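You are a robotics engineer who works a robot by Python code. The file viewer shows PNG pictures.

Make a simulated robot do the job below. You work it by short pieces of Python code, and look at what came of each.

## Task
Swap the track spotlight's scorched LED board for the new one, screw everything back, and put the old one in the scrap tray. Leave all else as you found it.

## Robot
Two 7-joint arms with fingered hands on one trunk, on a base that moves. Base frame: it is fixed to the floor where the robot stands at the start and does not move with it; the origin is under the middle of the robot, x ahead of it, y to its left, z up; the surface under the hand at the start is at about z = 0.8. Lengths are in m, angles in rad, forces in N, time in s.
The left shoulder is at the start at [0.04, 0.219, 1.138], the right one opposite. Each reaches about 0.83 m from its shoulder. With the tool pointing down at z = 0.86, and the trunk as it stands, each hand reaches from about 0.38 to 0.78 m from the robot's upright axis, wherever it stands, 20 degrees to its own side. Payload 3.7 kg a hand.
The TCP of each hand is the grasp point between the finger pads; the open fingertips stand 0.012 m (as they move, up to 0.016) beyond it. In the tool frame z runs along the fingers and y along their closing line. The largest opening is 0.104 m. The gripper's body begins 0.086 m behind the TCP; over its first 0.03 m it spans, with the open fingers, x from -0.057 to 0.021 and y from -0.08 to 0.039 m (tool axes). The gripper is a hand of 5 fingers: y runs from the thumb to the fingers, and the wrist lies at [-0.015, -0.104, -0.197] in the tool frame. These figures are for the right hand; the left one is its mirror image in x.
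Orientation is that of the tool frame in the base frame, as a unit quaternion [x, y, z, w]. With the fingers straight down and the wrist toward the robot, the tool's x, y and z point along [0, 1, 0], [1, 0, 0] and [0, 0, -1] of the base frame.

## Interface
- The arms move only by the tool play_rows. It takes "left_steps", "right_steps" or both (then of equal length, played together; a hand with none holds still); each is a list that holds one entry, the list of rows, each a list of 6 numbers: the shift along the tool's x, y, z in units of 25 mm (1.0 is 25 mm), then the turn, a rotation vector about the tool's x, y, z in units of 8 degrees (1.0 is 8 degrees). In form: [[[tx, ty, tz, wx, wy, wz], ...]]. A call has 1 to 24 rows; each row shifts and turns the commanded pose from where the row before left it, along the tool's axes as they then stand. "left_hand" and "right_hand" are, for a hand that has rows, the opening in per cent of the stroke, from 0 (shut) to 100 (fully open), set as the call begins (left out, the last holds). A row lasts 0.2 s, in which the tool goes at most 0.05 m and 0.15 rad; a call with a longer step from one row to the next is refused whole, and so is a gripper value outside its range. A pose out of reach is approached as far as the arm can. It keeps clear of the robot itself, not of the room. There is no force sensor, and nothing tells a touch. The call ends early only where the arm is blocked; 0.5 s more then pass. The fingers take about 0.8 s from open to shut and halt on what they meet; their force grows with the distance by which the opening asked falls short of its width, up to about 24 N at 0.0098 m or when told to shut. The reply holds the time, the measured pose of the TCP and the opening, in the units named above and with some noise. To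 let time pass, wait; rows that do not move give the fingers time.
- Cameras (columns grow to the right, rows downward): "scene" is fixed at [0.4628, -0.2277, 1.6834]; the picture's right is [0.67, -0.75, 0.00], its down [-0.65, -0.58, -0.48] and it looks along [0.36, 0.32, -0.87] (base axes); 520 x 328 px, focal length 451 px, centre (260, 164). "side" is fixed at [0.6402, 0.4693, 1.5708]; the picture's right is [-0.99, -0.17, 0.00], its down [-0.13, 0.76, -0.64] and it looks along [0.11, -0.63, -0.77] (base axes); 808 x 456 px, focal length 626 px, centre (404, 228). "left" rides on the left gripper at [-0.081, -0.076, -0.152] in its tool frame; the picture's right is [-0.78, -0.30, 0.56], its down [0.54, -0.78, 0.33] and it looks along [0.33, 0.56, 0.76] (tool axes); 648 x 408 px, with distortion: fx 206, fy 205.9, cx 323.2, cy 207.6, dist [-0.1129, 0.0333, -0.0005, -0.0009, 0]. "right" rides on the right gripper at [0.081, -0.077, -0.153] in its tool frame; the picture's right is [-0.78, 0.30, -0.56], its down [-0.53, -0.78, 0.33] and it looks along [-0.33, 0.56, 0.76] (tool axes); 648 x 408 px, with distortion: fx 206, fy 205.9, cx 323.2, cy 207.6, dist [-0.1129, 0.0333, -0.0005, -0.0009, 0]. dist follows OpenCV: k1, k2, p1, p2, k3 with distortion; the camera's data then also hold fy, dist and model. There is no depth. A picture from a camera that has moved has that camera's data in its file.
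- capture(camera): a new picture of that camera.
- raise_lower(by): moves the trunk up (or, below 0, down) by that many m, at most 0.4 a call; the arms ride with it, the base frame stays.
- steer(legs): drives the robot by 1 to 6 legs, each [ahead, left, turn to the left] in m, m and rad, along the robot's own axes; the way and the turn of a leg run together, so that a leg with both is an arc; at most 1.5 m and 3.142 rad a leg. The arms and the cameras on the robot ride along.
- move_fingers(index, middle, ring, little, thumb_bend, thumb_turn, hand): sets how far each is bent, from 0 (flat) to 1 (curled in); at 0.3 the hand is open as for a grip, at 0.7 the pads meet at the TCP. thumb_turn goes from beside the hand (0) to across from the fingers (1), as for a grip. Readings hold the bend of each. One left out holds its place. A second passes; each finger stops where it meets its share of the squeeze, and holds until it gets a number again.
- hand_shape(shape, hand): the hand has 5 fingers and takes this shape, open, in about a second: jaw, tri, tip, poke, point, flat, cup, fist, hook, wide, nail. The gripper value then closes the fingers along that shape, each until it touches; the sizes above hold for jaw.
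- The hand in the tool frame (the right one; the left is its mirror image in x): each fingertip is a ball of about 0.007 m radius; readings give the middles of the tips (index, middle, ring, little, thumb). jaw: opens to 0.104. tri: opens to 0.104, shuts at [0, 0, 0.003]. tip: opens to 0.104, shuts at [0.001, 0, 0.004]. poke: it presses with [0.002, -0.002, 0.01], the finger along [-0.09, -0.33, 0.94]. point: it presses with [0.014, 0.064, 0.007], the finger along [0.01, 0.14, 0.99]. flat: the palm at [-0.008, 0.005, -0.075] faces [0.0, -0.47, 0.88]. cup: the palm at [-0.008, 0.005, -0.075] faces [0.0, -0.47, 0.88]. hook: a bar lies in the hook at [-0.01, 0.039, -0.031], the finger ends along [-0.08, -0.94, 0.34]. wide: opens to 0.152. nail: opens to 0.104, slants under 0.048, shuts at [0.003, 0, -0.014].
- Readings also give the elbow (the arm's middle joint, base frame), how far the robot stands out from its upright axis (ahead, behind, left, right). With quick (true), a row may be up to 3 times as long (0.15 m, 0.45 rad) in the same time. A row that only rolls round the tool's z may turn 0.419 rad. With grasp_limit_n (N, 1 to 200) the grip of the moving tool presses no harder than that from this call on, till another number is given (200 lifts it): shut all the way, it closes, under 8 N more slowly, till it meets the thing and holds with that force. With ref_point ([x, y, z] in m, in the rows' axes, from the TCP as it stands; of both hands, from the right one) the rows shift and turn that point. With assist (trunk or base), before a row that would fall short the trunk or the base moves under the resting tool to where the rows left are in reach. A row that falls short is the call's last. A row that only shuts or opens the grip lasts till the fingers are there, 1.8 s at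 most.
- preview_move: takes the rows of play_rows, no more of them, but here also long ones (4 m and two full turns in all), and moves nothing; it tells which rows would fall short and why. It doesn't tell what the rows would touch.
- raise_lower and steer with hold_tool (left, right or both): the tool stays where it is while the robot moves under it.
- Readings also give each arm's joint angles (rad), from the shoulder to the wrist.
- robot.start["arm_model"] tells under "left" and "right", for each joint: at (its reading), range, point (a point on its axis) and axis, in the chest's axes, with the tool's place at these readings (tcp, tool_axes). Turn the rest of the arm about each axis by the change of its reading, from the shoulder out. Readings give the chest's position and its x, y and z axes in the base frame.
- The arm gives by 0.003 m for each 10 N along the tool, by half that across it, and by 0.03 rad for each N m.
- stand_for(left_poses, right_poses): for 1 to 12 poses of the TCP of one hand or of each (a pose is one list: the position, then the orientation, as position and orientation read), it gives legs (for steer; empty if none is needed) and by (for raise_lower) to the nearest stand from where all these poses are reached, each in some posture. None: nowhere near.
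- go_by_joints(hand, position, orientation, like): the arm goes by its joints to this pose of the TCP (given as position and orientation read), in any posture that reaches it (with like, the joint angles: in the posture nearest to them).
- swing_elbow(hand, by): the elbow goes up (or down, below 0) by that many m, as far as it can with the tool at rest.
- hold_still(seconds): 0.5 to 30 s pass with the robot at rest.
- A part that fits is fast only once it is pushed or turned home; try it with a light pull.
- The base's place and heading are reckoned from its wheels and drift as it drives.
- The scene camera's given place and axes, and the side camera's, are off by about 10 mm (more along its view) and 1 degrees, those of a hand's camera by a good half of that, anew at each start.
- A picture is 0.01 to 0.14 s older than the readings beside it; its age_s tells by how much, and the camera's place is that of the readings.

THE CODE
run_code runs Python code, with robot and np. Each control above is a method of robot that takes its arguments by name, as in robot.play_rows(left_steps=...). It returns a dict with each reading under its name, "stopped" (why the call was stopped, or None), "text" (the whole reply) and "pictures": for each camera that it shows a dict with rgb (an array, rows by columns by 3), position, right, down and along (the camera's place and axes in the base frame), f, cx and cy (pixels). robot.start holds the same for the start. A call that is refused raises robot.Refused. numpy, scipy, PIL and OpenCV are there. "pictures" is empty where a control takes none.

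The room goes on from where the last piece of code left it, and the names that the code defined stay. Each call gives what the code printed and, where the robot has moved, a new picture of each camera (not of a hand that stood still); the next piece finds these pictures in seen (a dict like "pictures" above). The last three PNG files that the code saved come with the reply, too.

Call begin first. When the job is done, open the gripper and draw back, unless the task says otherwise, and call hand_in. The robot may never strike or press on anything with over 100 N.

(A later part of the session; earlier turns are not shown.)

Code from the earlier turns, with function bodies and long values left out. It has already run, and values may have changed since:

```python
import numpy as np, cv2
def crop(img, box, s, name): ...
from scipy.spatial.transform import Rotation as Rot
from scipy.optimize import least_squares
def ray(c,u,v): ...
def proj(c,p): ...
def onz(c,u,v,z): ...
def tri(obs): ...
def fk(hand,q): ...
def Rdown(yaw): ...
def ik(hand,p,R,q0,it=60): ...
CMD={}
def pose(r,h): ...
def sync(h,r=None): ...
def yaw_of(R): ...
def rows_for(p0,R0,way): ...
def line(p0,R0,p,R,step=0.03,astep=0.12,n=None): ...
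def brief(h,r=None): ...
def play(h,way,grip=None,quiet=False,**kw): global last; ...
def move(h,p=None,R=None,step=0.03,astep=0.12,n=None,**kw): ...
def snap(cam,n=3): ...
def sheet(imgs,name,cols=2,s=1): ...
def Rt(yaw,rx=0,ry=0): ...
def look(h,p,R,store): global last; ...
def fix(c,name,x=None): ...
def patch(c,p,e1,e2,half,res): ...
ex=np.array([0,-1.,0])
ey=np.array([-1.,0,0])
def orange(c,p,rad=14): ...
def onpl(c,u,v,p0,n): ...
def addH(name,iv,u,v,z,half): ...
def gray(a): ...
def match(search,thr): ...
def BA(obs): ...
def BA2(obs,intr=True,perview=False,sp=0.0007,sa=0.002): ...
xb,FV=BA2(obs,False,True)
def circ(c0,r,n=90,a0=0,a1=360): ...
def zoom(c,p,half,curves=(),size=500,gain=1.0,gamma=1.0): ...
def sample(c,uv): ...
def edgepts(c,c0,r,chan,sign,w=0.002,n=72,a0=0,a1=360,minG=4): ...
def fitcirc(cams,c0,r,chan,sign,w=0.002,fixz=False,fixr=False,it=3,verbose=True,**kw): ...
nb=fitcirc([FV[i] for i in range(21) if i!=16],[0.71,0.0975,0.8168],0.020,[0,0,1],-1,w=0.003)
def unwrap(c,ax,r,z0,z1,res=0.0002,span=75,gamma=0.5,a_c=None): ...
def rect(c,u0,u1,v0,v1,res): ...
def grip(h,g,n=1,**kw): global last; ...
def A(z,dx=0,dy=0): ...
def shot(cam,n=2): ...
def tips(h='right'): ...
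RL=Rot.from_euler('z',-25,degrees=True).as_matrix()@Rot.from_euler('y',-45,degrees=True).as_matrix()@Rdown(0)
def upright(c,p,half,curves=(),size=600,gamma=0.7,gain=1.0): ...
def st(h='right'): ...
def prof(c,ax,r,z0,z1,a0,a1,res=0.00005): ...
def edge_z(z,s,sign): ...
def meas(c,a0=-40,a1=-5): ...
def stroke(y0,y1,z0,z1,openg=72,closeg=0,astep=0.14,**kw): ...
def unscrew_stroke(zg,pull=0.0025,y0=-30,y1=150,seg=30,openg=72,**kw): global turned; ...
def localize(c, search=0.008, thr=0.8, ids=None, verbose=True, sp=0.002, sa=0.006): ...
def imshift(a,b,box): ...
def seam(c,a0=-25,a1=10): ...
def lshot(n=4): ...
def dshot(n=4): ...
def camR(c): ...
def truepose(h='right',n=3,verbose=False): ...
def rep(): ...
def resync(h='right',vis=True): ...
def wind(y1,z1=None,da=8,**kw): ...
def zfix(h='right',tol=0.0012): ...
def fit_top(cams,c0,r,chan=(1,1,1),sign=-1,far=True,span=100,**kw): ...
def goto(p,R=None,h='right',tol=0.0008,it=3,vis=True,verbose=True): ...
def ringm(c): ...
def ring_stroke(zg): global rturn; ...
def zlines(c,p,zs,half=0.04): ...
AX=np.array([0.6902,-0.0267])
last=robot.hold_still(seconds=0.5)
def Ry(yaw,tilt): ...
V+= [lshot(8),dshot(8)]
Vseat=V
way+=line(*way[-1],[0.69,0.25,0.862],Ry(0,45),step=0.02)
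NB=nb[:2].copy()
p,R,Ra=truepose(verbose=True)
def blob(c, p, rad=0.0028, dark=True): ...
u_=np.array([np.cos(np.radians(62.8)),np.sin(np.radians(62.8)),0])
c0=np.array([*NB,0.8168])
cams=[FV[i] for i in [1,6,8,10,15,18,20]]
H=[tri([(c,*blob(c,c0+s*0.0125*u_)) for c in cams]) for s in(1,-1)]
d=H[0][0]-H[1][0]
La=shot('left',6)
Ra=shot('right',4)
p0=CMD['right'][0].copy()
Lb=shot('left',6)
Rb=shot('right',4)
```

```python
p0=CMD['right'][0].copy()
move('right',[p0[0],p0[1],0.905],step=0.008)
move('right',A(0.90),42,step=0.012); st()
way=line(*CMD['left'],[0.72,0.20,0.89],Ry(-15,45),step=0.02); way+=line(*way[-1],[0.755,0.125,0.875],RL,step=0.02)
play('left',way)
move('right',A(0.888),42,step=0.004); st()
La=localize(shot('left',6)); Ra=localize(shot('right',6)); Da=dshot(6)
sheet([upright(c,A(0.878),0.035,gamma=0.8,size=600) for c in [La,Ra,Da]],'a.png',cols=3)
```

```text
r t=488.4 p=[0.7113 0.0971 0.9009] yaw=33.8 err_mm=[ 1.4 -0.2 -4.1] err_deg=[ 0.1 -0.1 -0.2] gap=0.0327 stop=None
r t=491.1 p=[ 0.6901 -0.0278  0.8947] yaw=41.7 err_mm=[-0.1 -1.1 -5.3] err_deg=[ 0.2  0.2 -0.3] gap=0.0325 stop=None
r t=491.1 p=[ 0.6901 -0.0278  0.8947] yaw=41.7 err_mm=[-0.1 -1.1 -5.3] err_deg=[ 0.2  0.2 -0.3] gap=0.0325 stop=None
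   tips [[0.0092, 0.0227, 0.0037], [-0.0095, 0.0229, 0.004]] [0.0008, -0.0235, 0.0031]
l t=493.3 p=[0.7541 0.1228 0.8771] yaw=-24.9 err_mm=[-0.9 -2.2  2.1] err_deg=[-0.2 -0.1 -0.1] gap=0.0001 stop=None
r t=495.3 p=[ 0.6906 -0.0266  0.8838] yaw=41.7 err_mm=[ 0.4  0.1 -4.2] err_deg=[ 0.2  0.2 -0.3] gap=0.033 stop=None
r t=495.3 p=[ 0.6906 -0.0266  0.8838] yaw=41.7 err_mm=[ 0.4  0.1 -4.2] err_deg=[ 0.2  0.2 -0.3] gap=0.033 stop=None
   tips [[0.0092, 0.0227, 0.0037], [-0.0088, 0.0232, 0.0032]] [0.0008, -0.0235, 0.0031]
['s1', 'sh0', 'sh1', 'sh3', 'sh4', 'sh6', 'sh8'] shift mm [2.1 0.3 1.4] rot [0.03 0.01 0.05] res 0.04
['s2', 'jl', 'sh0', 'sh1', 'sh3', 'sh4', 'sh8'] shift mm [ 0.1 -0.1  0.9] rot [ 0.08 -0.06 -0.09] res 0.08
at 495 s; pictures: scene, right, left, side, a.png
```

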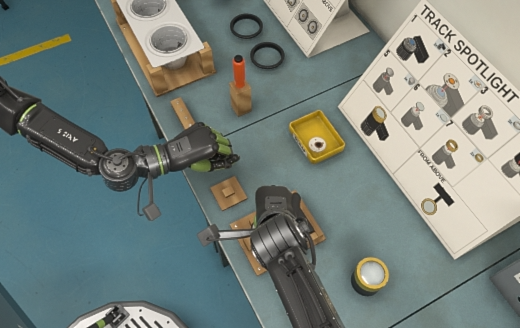

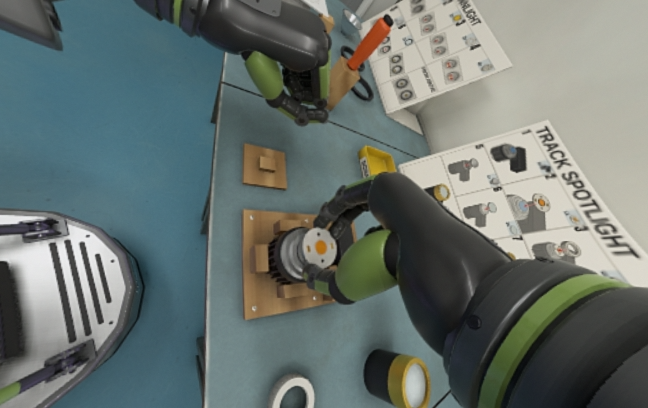

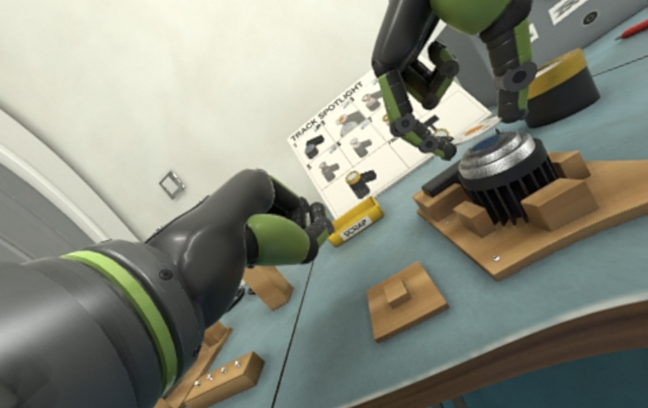

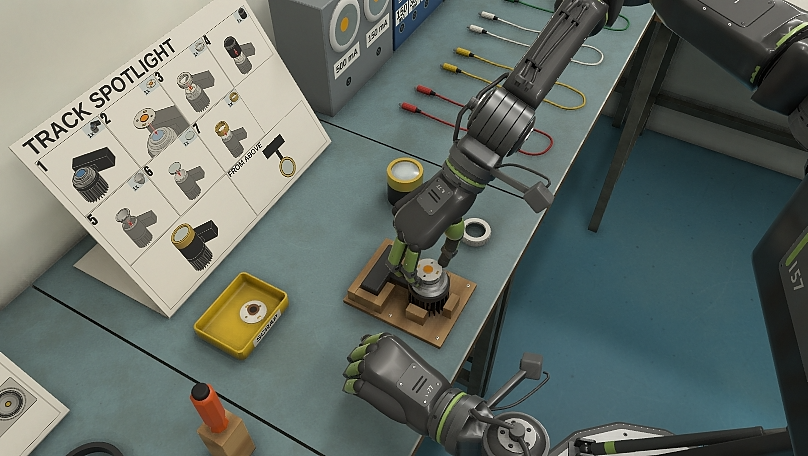

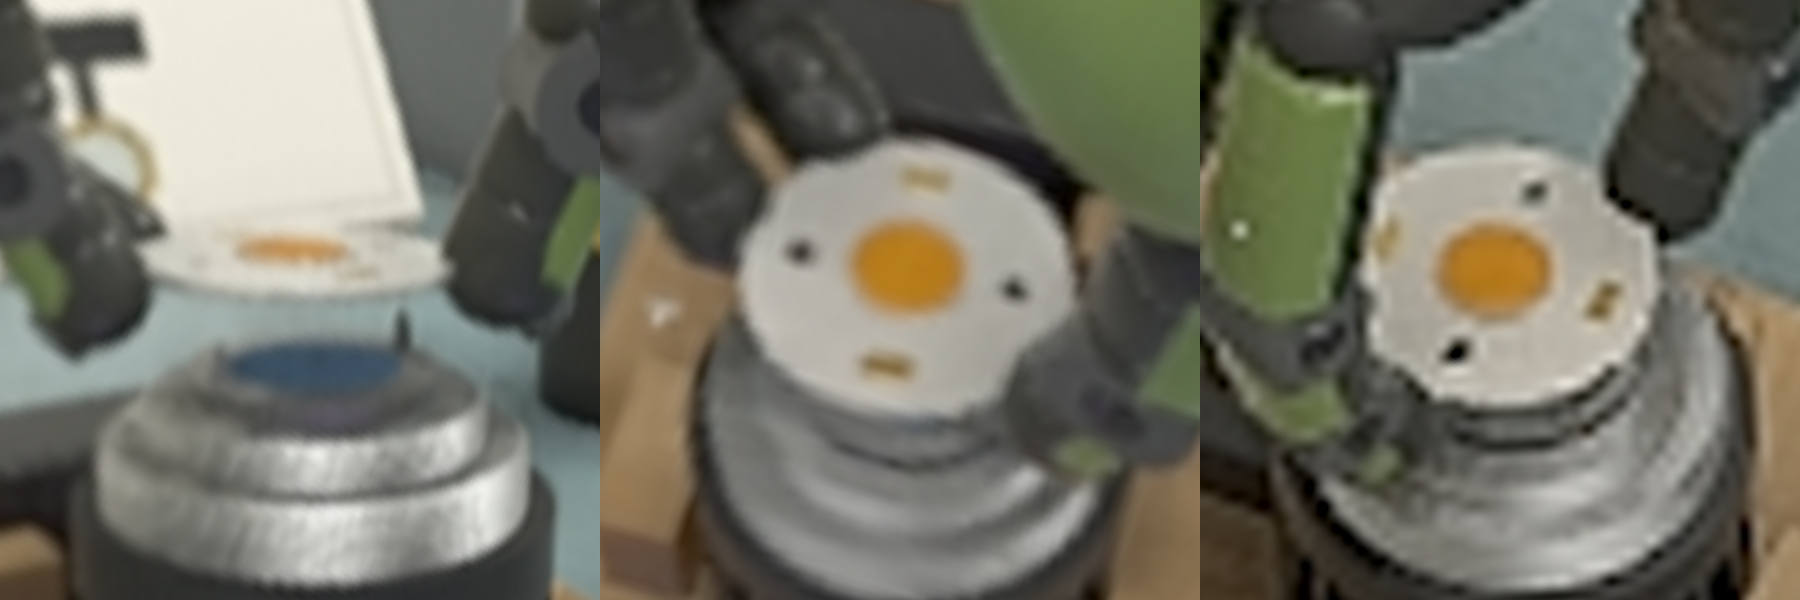

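```python
e=pose(last,'right')[0]-CMD['right'][0]; CMD['right']=(CMD['right'][0]+[0,0,-0.0040],CMD['right'][1])
bp=fitcirc(Vseat,[*AX,0.8705],0.0105,[-1,0,1],-1,w=0.002)
for c in Vseat: fitcirc([c],[*bp[:2],bp[2]],bp[3],[-1,0,1],-1,w=0.002,fixz=True)
def pins(ax,ang,z): 
    u=np.array([np.cos(np.radians(ang)),np.sin(np.radians(ang))]); return np.array([[*(ax+s*0.0125*u),z] for s in(1,-1)])
def lampcurves(ax,ang=70.7):
    return [circ([*ax,0.8705],0.0105,30),np.vstack([pins(ax,ang,z) for z in(0.8705,0.873,0.8755)]),circ([*ax,0.8545],0.0248,50),circ([*ax,0.868],0.020,40),circ([*ax,0.8625],0.0248,50)]
sheet([upright(c,[*bp[:2],0.868],0.028,lampcurves(bp[:2]),gamma=1.0,size=750) for c in Vseat],'a.png',cols=2)
```

```text
circle [ 0.6886 -0.0282  0.8702  0.0103] n 286 med 0.36
circle [ 0.6887 -0.0287  0.8702  0.0104] n 74 med 0.09
circle [ 0.6885 -0.0279  0.8702  0.0103] n 74 med 0.19
circle [ 0.6888 -0.0284  0.8702  0.0107] n 73 med 0.37
circle [ 0.6882 -0.0279  0.8702  0.0102] n 74 med 0.35
at 495 s; pictures: a.png
```

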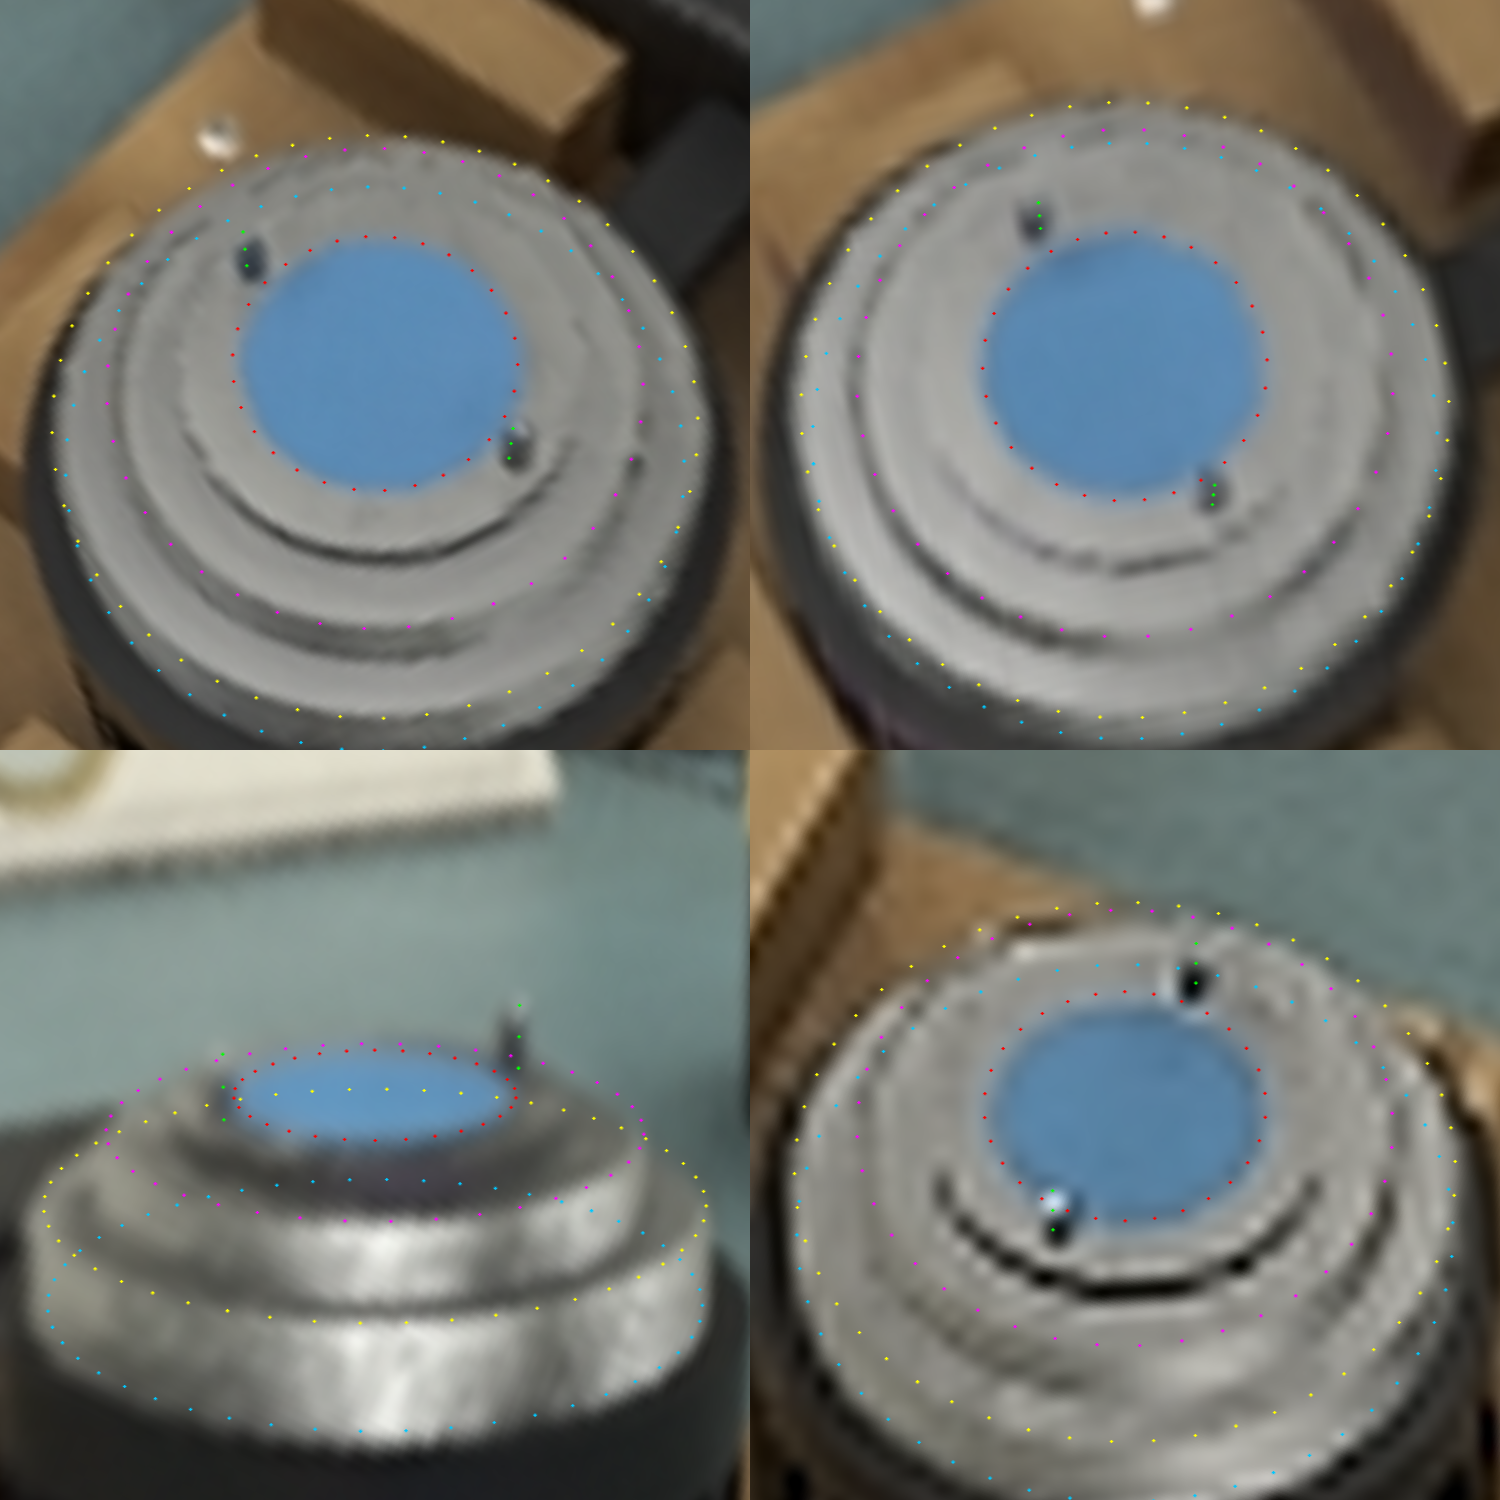

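```python
SEAT=np.array([0.6883,-0.0279,0.8702]); AX=SEAT[:2].copy(); PINANG=70.7
def shiftcam(c,p_seen,p_true):
    d=dict(c); d['position']=c['position']+(np.array(p_true)-np.array(p_seen)); return d
def bR(x): return Rot.from_rotvec([x[3],x[4],0]).as_matrix()@Rot.from_euler('z',x[5]).as_matrix()
BF=np.array([[0.0125,0,0],[-0.0125,0,0],[0,0.01365,0],[0,-0.01365,0],[0,0,0.0005]])
def cblob(c,p,e1,e2,rad,kind):
    I=patch(c,np.array(p),e1,e2,rad*1.7,0.0001).astype(float); n=I.shape[0]; yy,xx=np.mgrid[:n,:n]-(n-1)/2
    s=-I.mean(2) if kind=='dark' else I[...,0]-I[...,2]
    cx=cy=0
    for _ in range(5):
        rr=np.hypot(xx-cx,yy-cy)*0.0001; bg=np.median(s[(rr>rad*0.95)&(rr<rad*1.2)]); pk=s[rr<rad].max()-bg
        w=np.clip((s-bg)/max(pk,1e-6)-0.2,0,0.5)*(rr<rad)
        if w.sum()==0: return None,0
        cx=(w*xx).sum()/w.sum(); cy=(w*yy).sum()/w.sum()
    return proj(c,np.array(p)+cx*0.0001*e1+cy*0.0001*e2)[0],pk
def bcurves(x):
    R=bR(x); return [circ([0,0,0],0.019,40)@R.T+x[:3], BF@R.T+x[:3], circ([0,0,-0.0016],0.019,40)@R.T+x[:3]]
def fitboard(x0,Lc_,Rc_,Dc_,useD=(0,1,3,4),useR=(0,1,2,3,4),verbose=True):
    x=np.r_[x0[:6],0,0,0]
    for it in range(3):
        R=bR(x); F=BF@R.T+x[:3]; ob=[]
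        Rs=shiftcam(Rc_,[0,0,0],x[6:9])
        for nm,c,ids in [('D',Dc_,useD),('R',Rs,useR),('L',Lc_,(4,))]:
            for k in ids:
                uv,pk=cblob(c,F[k],R[:,0],R[:,1],[0.003,0.003,0.0042,0.0042,0.0095][k] if nm!='L' else 0.012,'dark' if k<2 else 'col')
                if uv is not None and pk>20: ob.append((nm,k,uv))
        def f(y):
            F=BF@bR(y).T+y[:3]; cs={'D':Dc_,'R':shiftcam(Rc_,[0,0,0],y[6:9]),'L':Lc_}
            r=[(proj(cs[nm],F[k])[0]-uv)*(0.6 if k in(2,3) else 1) for nm,k,uv in ob]
            return np.r_[np.concatenate(r),y[6:9]/0.0007*0.1]
        s=least_squares(f,x,x_scale=[.001]*3+[.02]*3+[.001]*3); x=s.x
    if verbose: print('board-seat mm',np.round((x[:3]-SEAT)*1000,2),'tilt',np.degrees(x[3:5]).round(1),'yaw err',round(np.degrees(x[5])-PINANG,1),'Rshift',np.round(x[6:]*1000,1),'rms px',np.sqrt(np.mean(s.fun[:-3]**2)).round(2),len(ob))
    return x
b=fitcirc([La],SEAT,0.0103,[-1,0,1],-1,w=0.002,fixz=True)
Lref=shiftcam(La,b[:3],SEAT)
# keep the shift across the view only
dv=Lref['position']-La['position']; al=(SEAT-La['position']); al/=np.linalg.norm(al); Lref['position']=La['position']+dv-al*(dv@al)
xB=fitboard(np.r_[0.6905,-0.0266,0.8825,0,0,np.radians(70.7)],Lref,Ra,Da)
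sheet([upright(c,A(0.876),0.03,bcurves(xB)+(lampcurves(AX)[:3] if c is Lref else []),gamma=0.8,size=600) for c in [Lref,shiftcam(Ra,[0,0,0],xB[6:]),Da]],'a.png',cols=3)
```

```text
circle [ 0.6882 -0.0274  0.8702  0.01  ] n 70 med 0.34
board-seat mm [ 2.37  1.45 13.57] tilt [3.1 1.7] yaw err 4.7 Rshift [-0.   1.1  0.6] rms px 0.09 10
at 495 s; pictures: a.png
```

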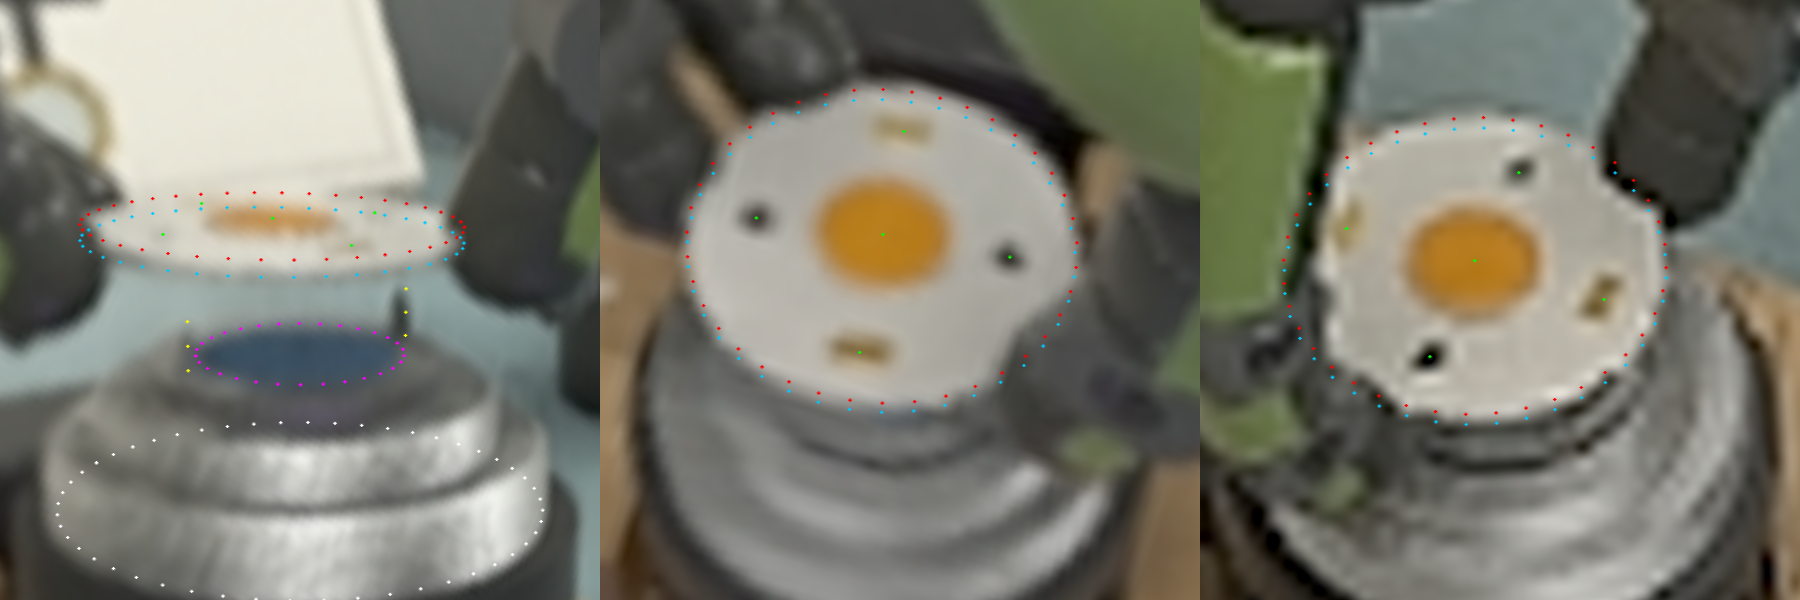

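```python
rt_=np.cross(al,[0,0,1]); rt_/=np.linalg.norm(rt_)
Lref['position']=Lref['position']+0.0003*rt_
def lampview(c): return upright(c,A(0.848),0.03,size=240,gamma=0.7)
def alignL(c):
    # align a left picture to the reference on the lamp's lower body
    for _ in range(2):
        T=cv2.cvtColor(lampview(Lref),cv2.COLOR_RGB2GRAY).astype(np.float32)[95:215,30:210]
        I=cv2.cvtColor(lampview(c),cv2.COLOR_RGB2GRAY).astype(np.float32)[70:240,5:235]
        M=cv2.matchTemplate(I,T,cv2.TM_CCOEFF_NORMED); _,mx,_,(a,b)=cv2.minMaxLoc(M)
        da=0.5*(M[b,a-1]-M[b,a+1])/(M[b,a-1]-2*M[b,a]+M[b,a+1]); db=0.5*(M[b-1,a]-M[b+1,a])/(M[b-1,a]-2*M[b,a]+M[b+1,a])
        al=A(0.848)-c['position']; al/=np.linalg.norm(al); rt=np.cross(al,[0,0,1]); rt/=np.linalg.norm(rt); dn=np.cross(al,rt)
        c=shiftcam(c,((a+da-25)*rt+(b+db-25)*dn)*0.00025,[0,0,0])
    return c
def bmeas(x0):
    global cur
    Lc_=alignL(lshot(5)); Rc_=localize(shot('right',5),verbose=False); Dc_=dshot(6)
    x=fitboard(x0,Lc_,Rc_,Dc_); cur=[Lc_,shiftcam(Rc_,[0,0,0],x[6:]),Dc_]; return x
def bshow(x,name='a.png'):
    sheet([upright(c,A(0.874),0.03,bcurves(x)[:2]+([lampcurves(AX)[1]] if k==0 else []),gamma=0.8,size=600) for k,c in enumerate(cur)],name,cols=3)
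def bcorrect(x,h,rot=True,gain=1.0,n=2):
    p,R=CMD['right']; tgt=SEAT+[0,0,h]
    Rw=Rot.from_euler('z',PINANG,degrees=True).as_matrix()
    dR=Rw@bR(x).T if rot else np.eye(3)
    d=tgt-x[:3]; d[:2]*=gain
    move('right',x[:3]+d+dR@(p-x[:3]),dR@R,n=n,quiet=True)
    return np.r_[x[:3]+d,(np.r_[0,0,np.radians(PINANG)] if rot else x[3:6])]
xB=bmeas(xB)
xB=bmeas(bcorrect(xB,0.0105,n=4))
xB=bmeas(bcorrect(xB,0.0095))
bshow(xB); st()
```

```text
board-seat mm [ 2.29  1.23 13.47] tilt [3.1 1.7] yaw err 4.7 Rshift [-0.1  0.9  0.5] rms px 0.09 10
board-seat mm [ 0.29  0.79 11.01] tilt [0.6 0.2] yaw err 0.8 Rshift [0.  0.5 0.2] rms px 0.08 10
board-seat mm [ 0.18 -0.7   9.39] tilt [0.3 0. ] yaw err 0.1 Rshift [ 0.2  0.6 -0.1] rms px 0.08 10
r t=497.5 p=[ 0.6881 -0.0272  0.8794] yaw=36.4 err_mm=[ 0.5  1.5 -0.1] err_deg=[ 0.1  0.1 -0. ] gap=0.033 stop=None
   tips [[0.0092, 0.0227, 0.0037], [-0.0088, 0.0232, 0.0032]] [0.0008, -0.0235, 0.0031]
at 498 s; pictures: scene, right, side, a.png
```

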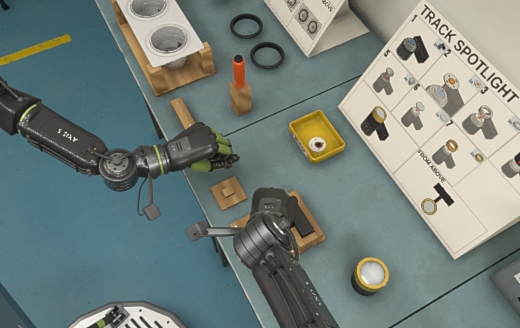

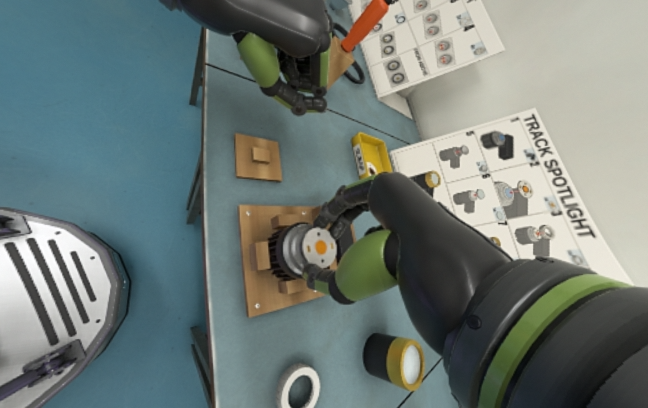

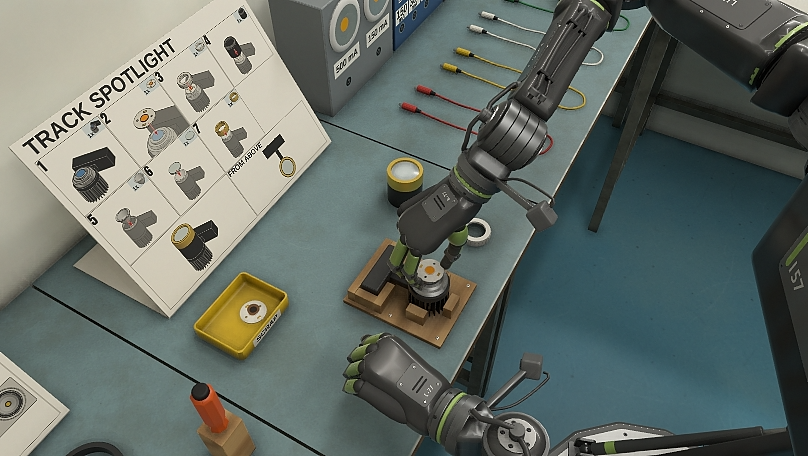

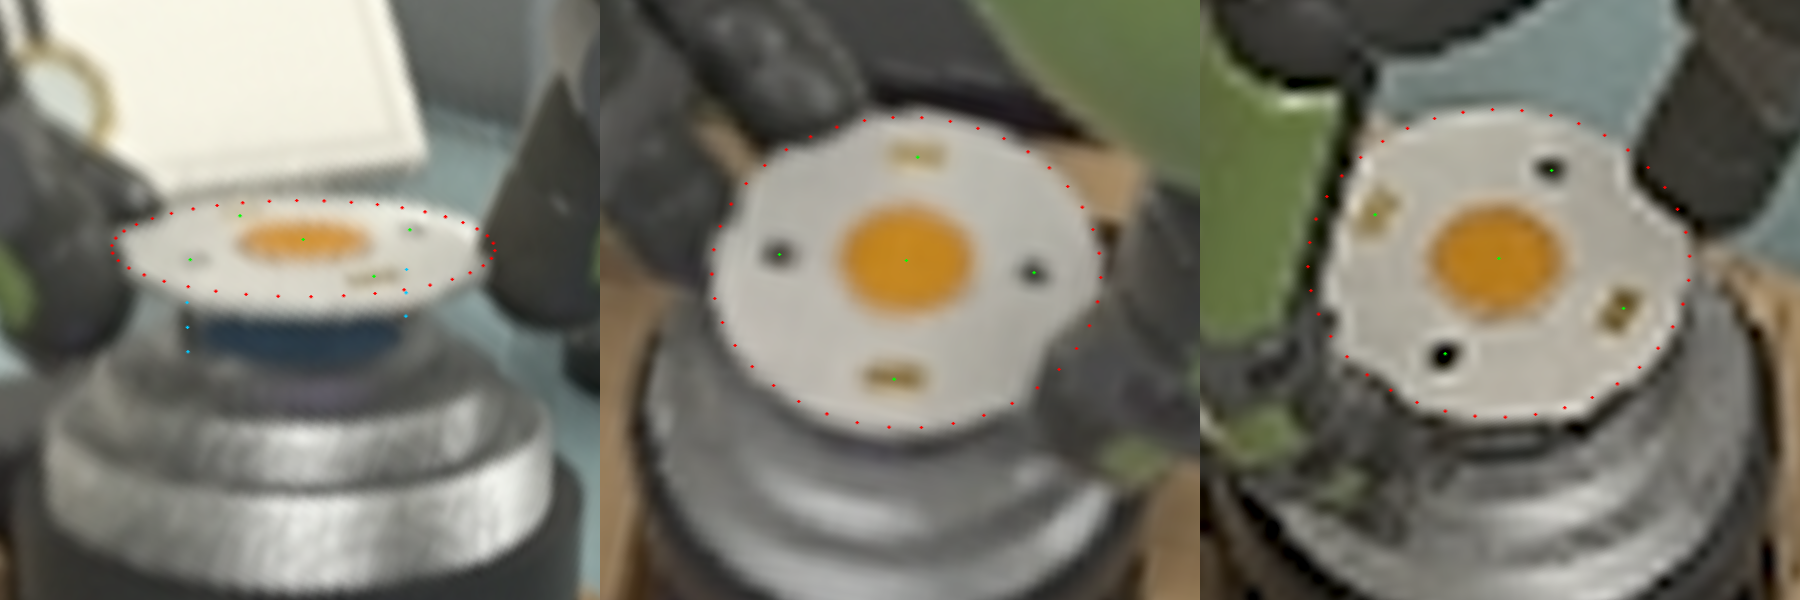

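```python
def trunk(by):
    global last
    last=robot.raise_lower(by=by)
    for h in CMD: CMD[h]=(CMD[h][0]+[0,0,by],CMD[h][1])
    x=xB.copy(); x[2]+=by; return x
for by in [0.003,-0.0015,-0.0015]:
    xB=bmeas(trunk(by)); print('   chest',last['chest position'],last['right_joint angles'],last['stopped'])
```

```text
board-seat mm [-0.54 -0.59 11.74] tilt [-0.   0.2] yaw err -0.2 Rshift [-0.   0.6 -0.1] rms px 0.13 10
   chest [0.2182, 0.0962, 1.1444] [1.73, 0.82, -1.979, 2.03, 1.019, -0.808, 0.812] None
board-seat mm [ 0.54 -1.1  10.69] tilt [-0.1  0.2] yaw err -0.2 Rshift [0.2 0.3 0.2] rms px 0.11 10
   chest [0.2183, 0.0962, 1.1444] [1.726, 0.82, -1.979, 2.028, 1.014, -0.806, 0.812] None
board-seat mm [ 0.41 -0.31  8.89] tilt [1.9 2.9] yaw err -0.0 Rshift [ 0.1  0.4 -0.3] rms px 0.09 10
   chest [0.2183, 0.0962, 1.1444] [1.721, 0.819, -1.979, 2.028, 1.009, -0.805, 0.815] None
at 500 s; pictures: scene, side
```

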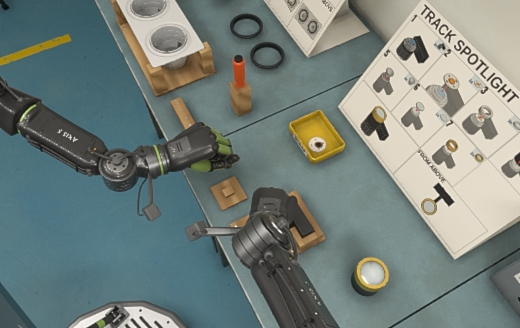

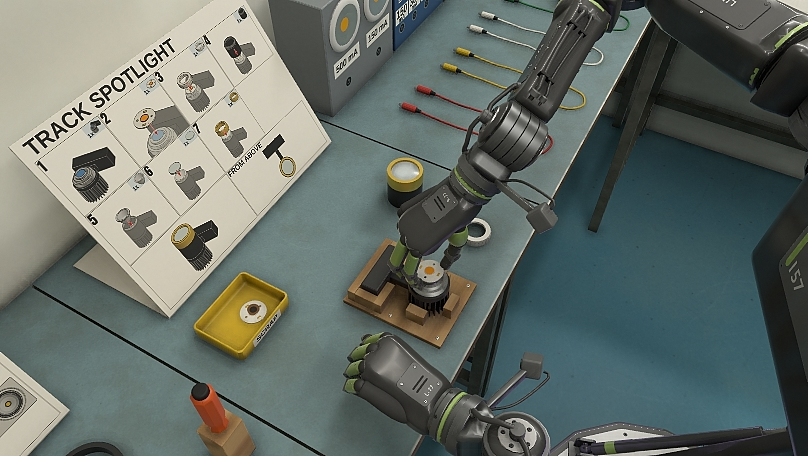

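```python
xB=bmeas(xB); bshow(xB); st()
print('in-hand shift px',imshift(Ra,cur[1],(300,228,342,268)))
sheet([cv2.resize(c['rgb'][222:272,295:345],None,fx=12,fy=12,interpolation=cv2.INTER_CUBIC) for c in [Ra,cur[1]]],'b.png')
```

```text
board-seat mm [ 0.42 -0.3   8.9 ] tilt [1.9 2.8] yaw err -0.1 Rshift [ 0.1  0.4 -0.2] rms px 0.09 10
r t=499.6 p=[ 0.6877 -0.0287  0.8801] yaw=36.3 err_mm=[ 0.1 -0.   0.6] err_deg=[-0.   0.1 -0.1] gap=0.0326 stop=None
   tips [[0.0092, 0.0227, 0.0037], [-0.0089, 0.0235, 0.0041]] [0.0008, -0.0235, 0.0031]
in-hand shift px [ 0.4  -0.32]
at 500 s; pictures: a.png, b.png
```

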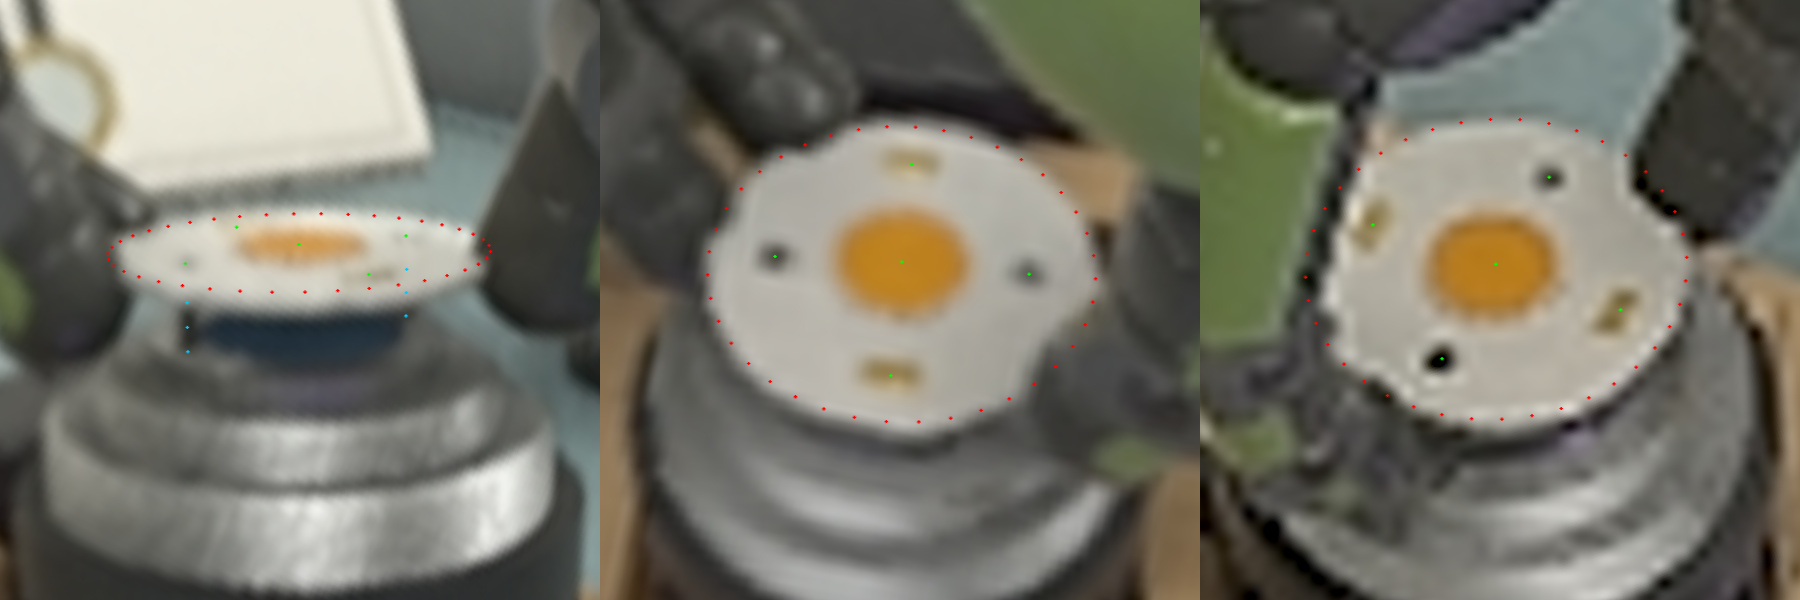

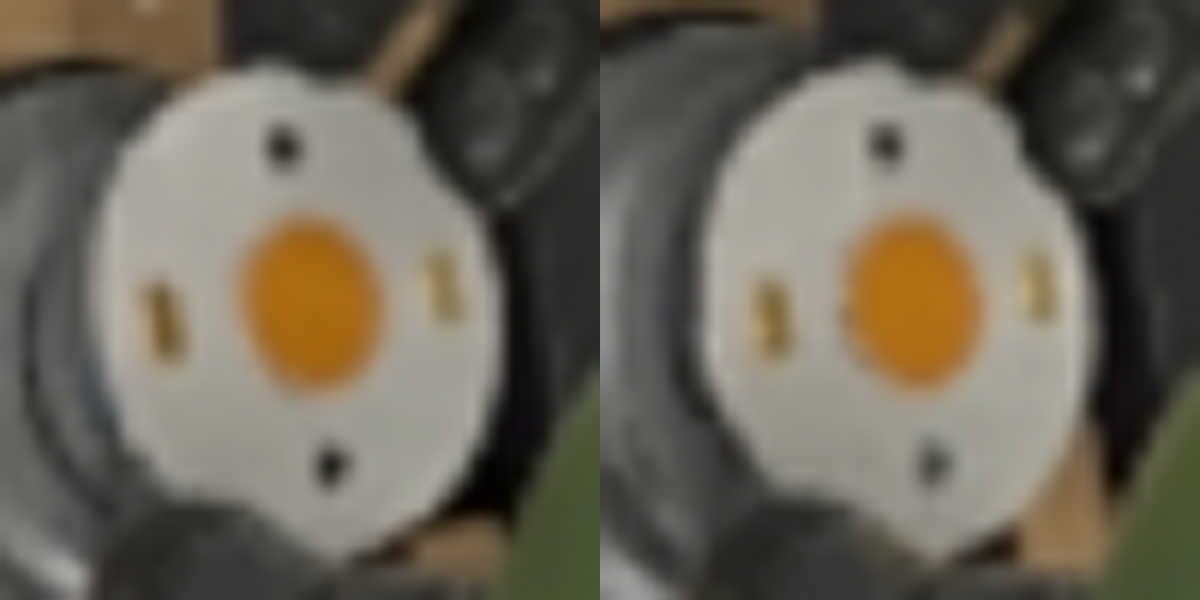

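```python
xB=bmeas(bcorrect(xB,0.0082,gain=0.7))
for k in range(4):
    if np.linalg.norm(xB[:2]-SEAT[:2])<0.00045 and xB[2]-SEAT[2]<0.0082: break
    xB=bmeas(bcorrect(xB,0.0076,rot=np.abs(xB[3:5]).max()>0.025,gain=0.6,n=1))
bshow(xB); st()
```

```text
board-seat mm [-1.2   0.1   8.83] tilt [1.  3.8] yaw err -1.0 Rshift [ 0.5  1.  -0.4] rms px 0.66 10
board-seat mm [ 0.4  -0.61  6.47] tilt [-0.7 -3.6] yaw err 0.6 Rshift [0.1 0.3 0.2] rms px 0.08 9
board-seat mm [ 2.34  4.78 11.35] tilt [ 3.7 14.5] yaw err -12.1 Rshift [-3.8  4.5  4.5] rms px 1.94 10
Traceback (most recent call last):
  File "code59", line 5, in <module>
    xB=bmeas(bcorrect(xB,0.0076,rot=np.abs(xB[3:5]).max()>0.025,gain=0.6,n=1))
             ~~~~~~~~^^^^^^^^^^^^^^^^^^^^^^^^^^^^^^^^^^^^^^^^^^^^^^^^^^^^^^^^
  File "code56", line 26, in bcorrect
    move('right',x[:3]+d+dR@(p-x[:3]),dR@R,n=n,quiet=True)
    ~~~~^^^^^^^^^^^^^^^^^^^^^^^^^^^^^^^^^^^^^^^^^^^^^^^^^^
  File "code6", line 40, in move
    return play(h,line(p0,R0,p,R,step,astep,n),**kw)
  File "code6", line 29, in play
    last=robot.play_rows(**a)
Refused: row 1 steps farther than a row can; nothing moved
at 502 s; pictures: scene, right, side
```

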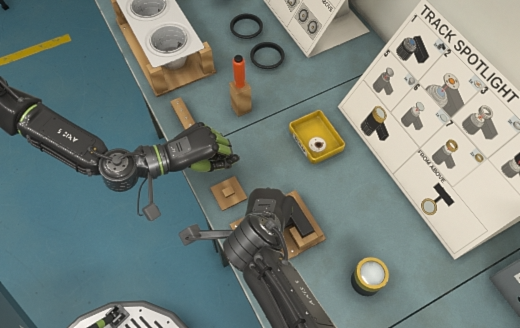

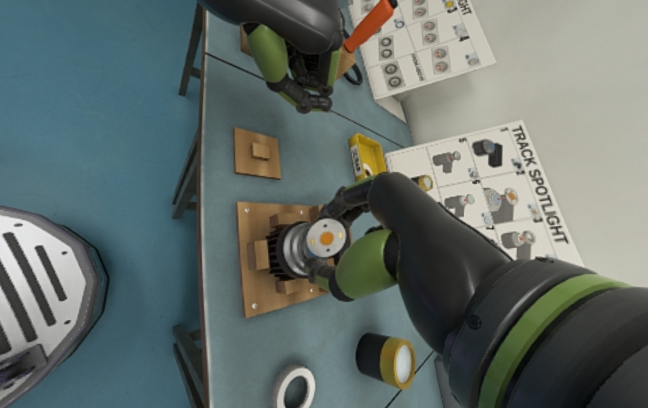

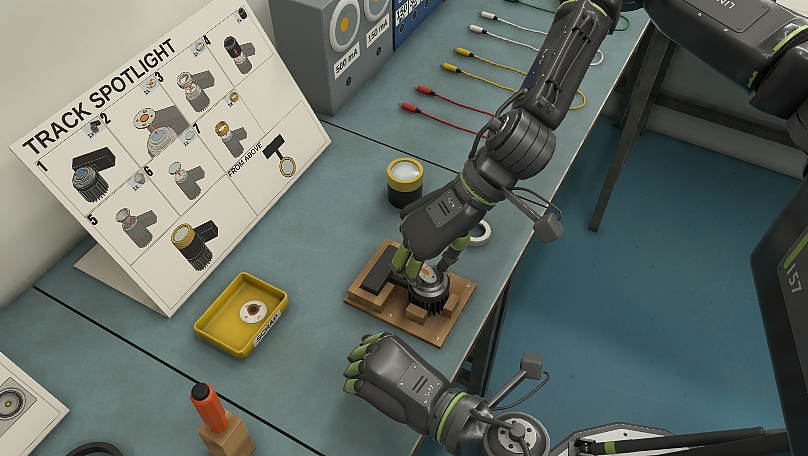

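```python
st(); print(last['right_bend'])
Lc_=alignL(lshot(5)); Rc_=localize(shot('right',5),verbose=False); Dc_=dshot(6)
sheet([upright(c,A(0.876),0.035,[tips()[[0,1,4]]],gamma=0.8,size=600) for c in [Lc_,Rc_,Dc_]],'a.png',cols=3)
```

```text
r t=501.7 p=[ 0.6888 -0.0282  0.8788] yaw=36.8 err_mm=[ 0.9 -0.1  0.1] err_deg=[ 0.   0.2 -0.1] gap=0.0283 stop=None
   tips [[0.0081, 0.0199, 0.0032], [-0.0097, 0.0182, 0.0023]] [0.0016, -0.0156, 0.0025]
[0.61, 0.62, 1.0, 1.0, 0.61, 1.0]
at 502 s; pictures: a.png
```

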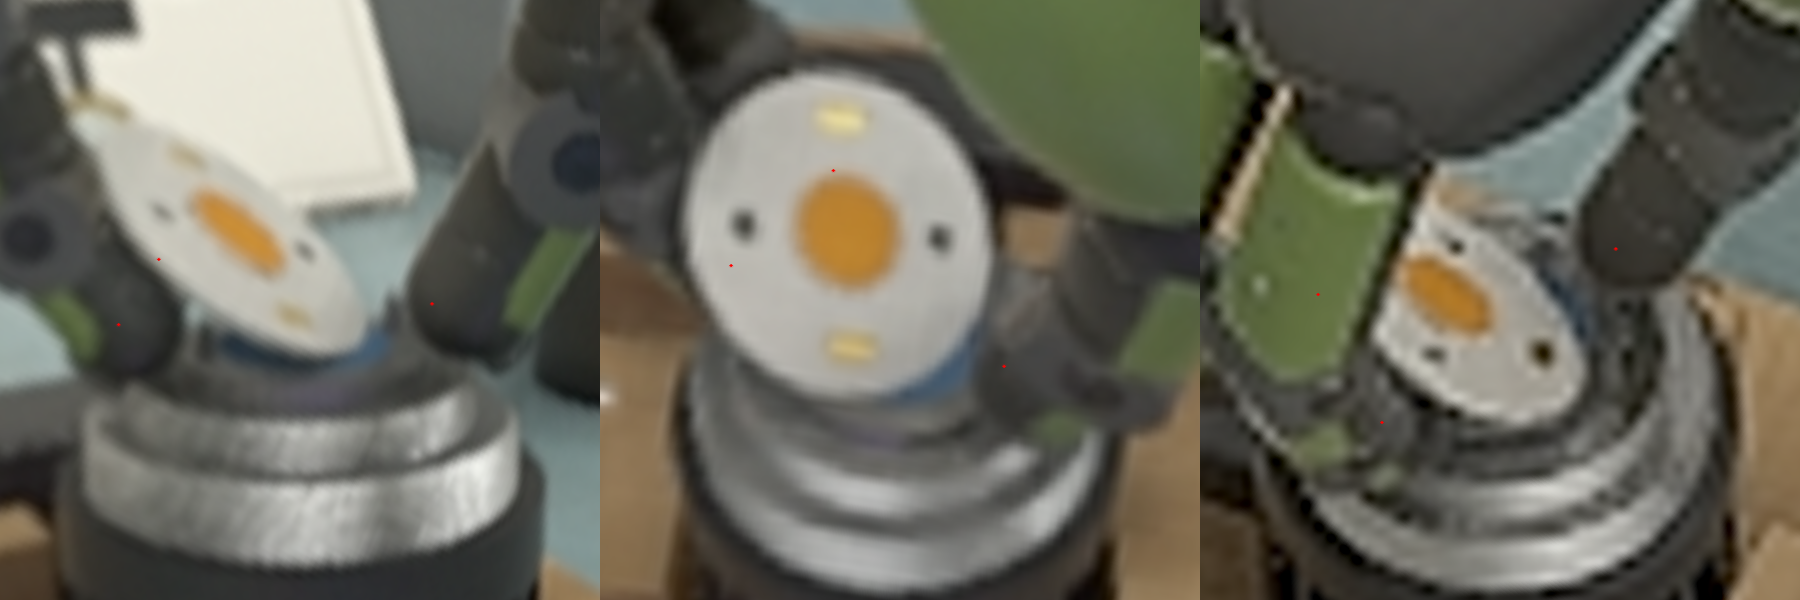

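```python
def up2uv(c,p,half,x,y,size=600):
    p=np.array(p,float); d=p-c['position']; al=d/np.linalg.norm(d); rt=np.cross(al,[0,0,1]); rt/=np.linalg.norm(rt); dn=np.cross(al,rt)
    return proj(c,p+(x-size/2+0.5)*2*half/size*rt+(y-size/2+0.5)*2*half/size*dn)[0]
pk={'L':[(160,210),(305,248),(292,316),(185,156),(240,232)],'R':[(143,225),(338,238),(252,347),(243,120),(249,233)],'D':[(234,354),(255,245),(343,352),None,(248,297)]}
cs={'L':Lc_,'R':Rc_,'D':Dc_}
F3=np.array([tri([(cs[k],*up2uv(cs[k],A(0.876),0.035,*pk[k][i])) for k in cs if pk[k][i]])[0] for i in range(5)])
Rb_,_=Rot.align_vectors(F3-F3.mean(0),BF-BF.mean(0)); Rb_=Rb_.as_matrix(); cb=F3.mean(0)-Rb_@BF.mean(0)
print('resid mm',np.round((BF@Rb_.T+cb-F3)*1000,1))
n=Rb_[:,2]; print('centre-seat',(cb-SEAT)*1000,'normal',n,'tilt',np.degrees(np.arccos(n[2])),'downhill az',np.degrees(np.arctan2(n[1],n[0])))
rim=circ([0,0,-0.0016],0.019,360)@Rb_.T+cb; print('lowest',(rim[rim[:,2].argmin()]-SEAT)*1000,'highest',(rim[rim[:,2].argmax()]-SEAT)*1000)
pT,RT,_=truepose(); print('tcp',(pT-SEAT)*1000,'tool z',RT[:,2])
T=pT+np.array(last['right_fingertips'])@RT.T
for t in T[[0,1,4]]: print('tip',(t-SEAT)*1000,'dist to board plane',((t-cb)@n)*1000)
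print('pins',(pins(AX,PINANG,0.8755)-SEAT)*1000,[((q-cb)@n)*1000 for q in pins(AX,PINANG,0.8755)])
Lc2=alignL(lshot(5))
sheet([upright(c,A(0.876),0.035,[rim[::8],T[[0,1,4]],lampcurves(AX)[1]],gamma=0.8,size=600) for c in [Lc2,Rc_,Dc_]],'a.png',cols=3)
```

```text
resid mm [[-0.3  0.1 -0.1]
 [ 0.1 -0.7 -0.1]
 [-0.1  0.5 -0.3]
 [ 0.6 -0.   0. ]
 [-0.2  0.1  0.5]]
centre-seat [ 5.2448  5.182  13.5901] normal [-0.5772 -0.2871  0.7645] tilt 40.1405586784784 downhill az -153.55601521255093
lowest [-6.8069 -0.8867  0.1184] highest [19.1437 12.1693 24.6155]
tcp [-0.9997 -0.4185  8.7793] tool z [ 0.0799 -0.1028 -0.9915]
tip [10.3084 17.649   4.5897] dist to board plane -13.382354475632708
tip [19.5037  2.6256  7.7962] dist to board plane -11.925731020961429
tip [-14.2091  -8.8031   6.0627] dist to board plane 9.489474752647265
pins [[  4.1314  11.7975   5.3   ]
 [ -4.1314 -11.7975   5.3   ]] [np.float64(-7.59406258363815), np.float64(3.9491254701668677)]
at 502 s; pictures: a.png
```

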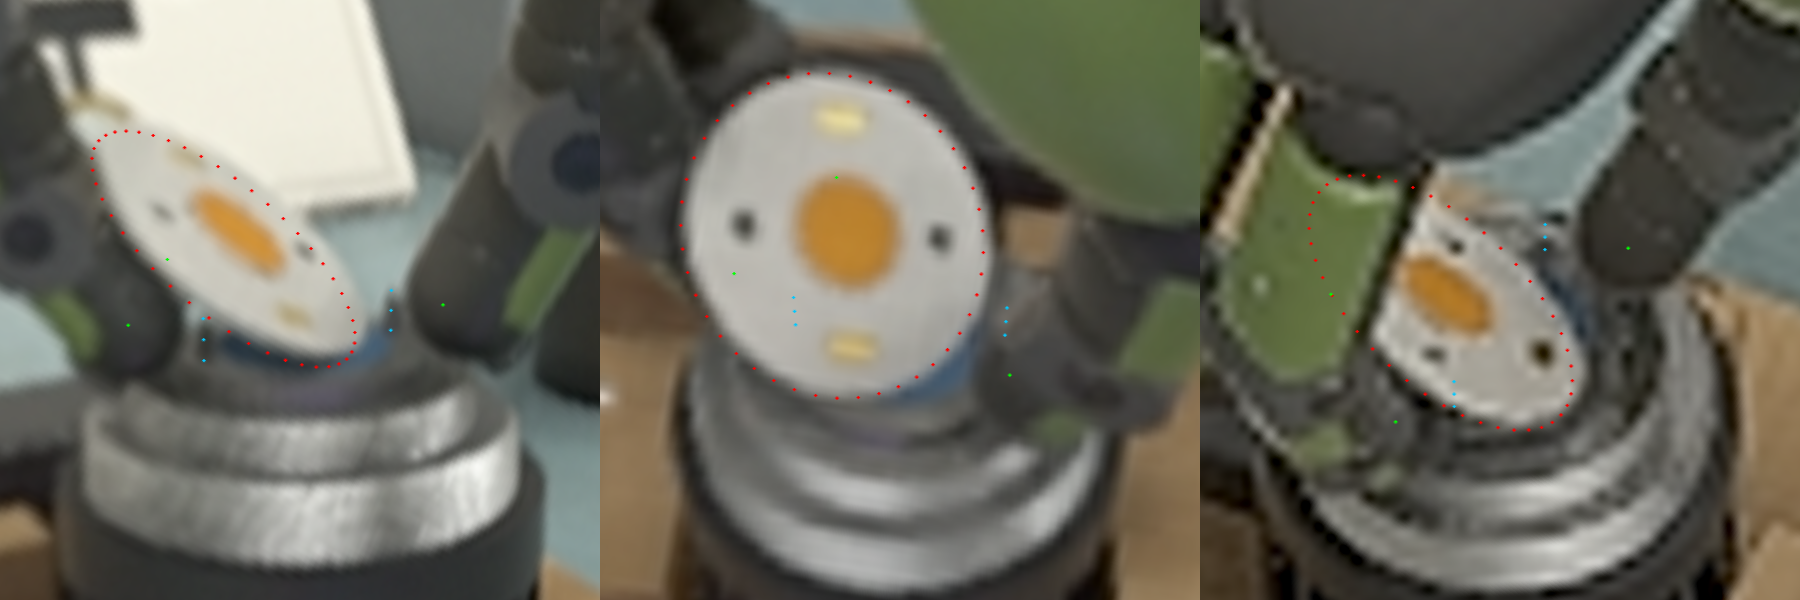

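```python
CMD['right']=(0.5*pT+0.5*pose(last,'right')[0],CMD['right'][1])
print(CMD['right'][0]-SEAT, CMD['right'][1][:,2])
move('right',SEAT+[-0.0025,0.0008,0.0172],28,n=10,grip=21); st()
def look3(p,half=0.035,name='a.png',curves=None):
    global cur
    cur=[lshot(4),localize(shot('right',4),verbose=False),dshot(4)]
    sheet([upright(c,p,half,curves or [tips()[[0,1,4]]],gamma=0.8,size=600) for c in cur],name,cols=3)
look3(A(0.880))
```

```text
[-0.0002 -0.0004  0.0087] [ 0.0804 -0.1059 -0.9911]
r t=504.0 p=[ 0.6851 -0.026   0.887 ] yaw=28.0 err_mm=[-0.7  1.1 -0.4] err_deg=[ 0.2 -0.4 -0. ] gap=0.0223 stop=None
r t=504.0 p=[ 0.6851 -0.026   0.887 ] yaw=28.0 err_mm=[-0.7  1.1 -0.4] err_deg=[ 0.2 -0.4 -0. ] gap=0.0223 stop=None
   tips [[0.0087, 0.019, 0.0036], [-0.0086, 0.018, 0.0042]] [0.0003, -0.0194, 0.0032]
at 504 s; pictures: scene, right, side, a.png
```

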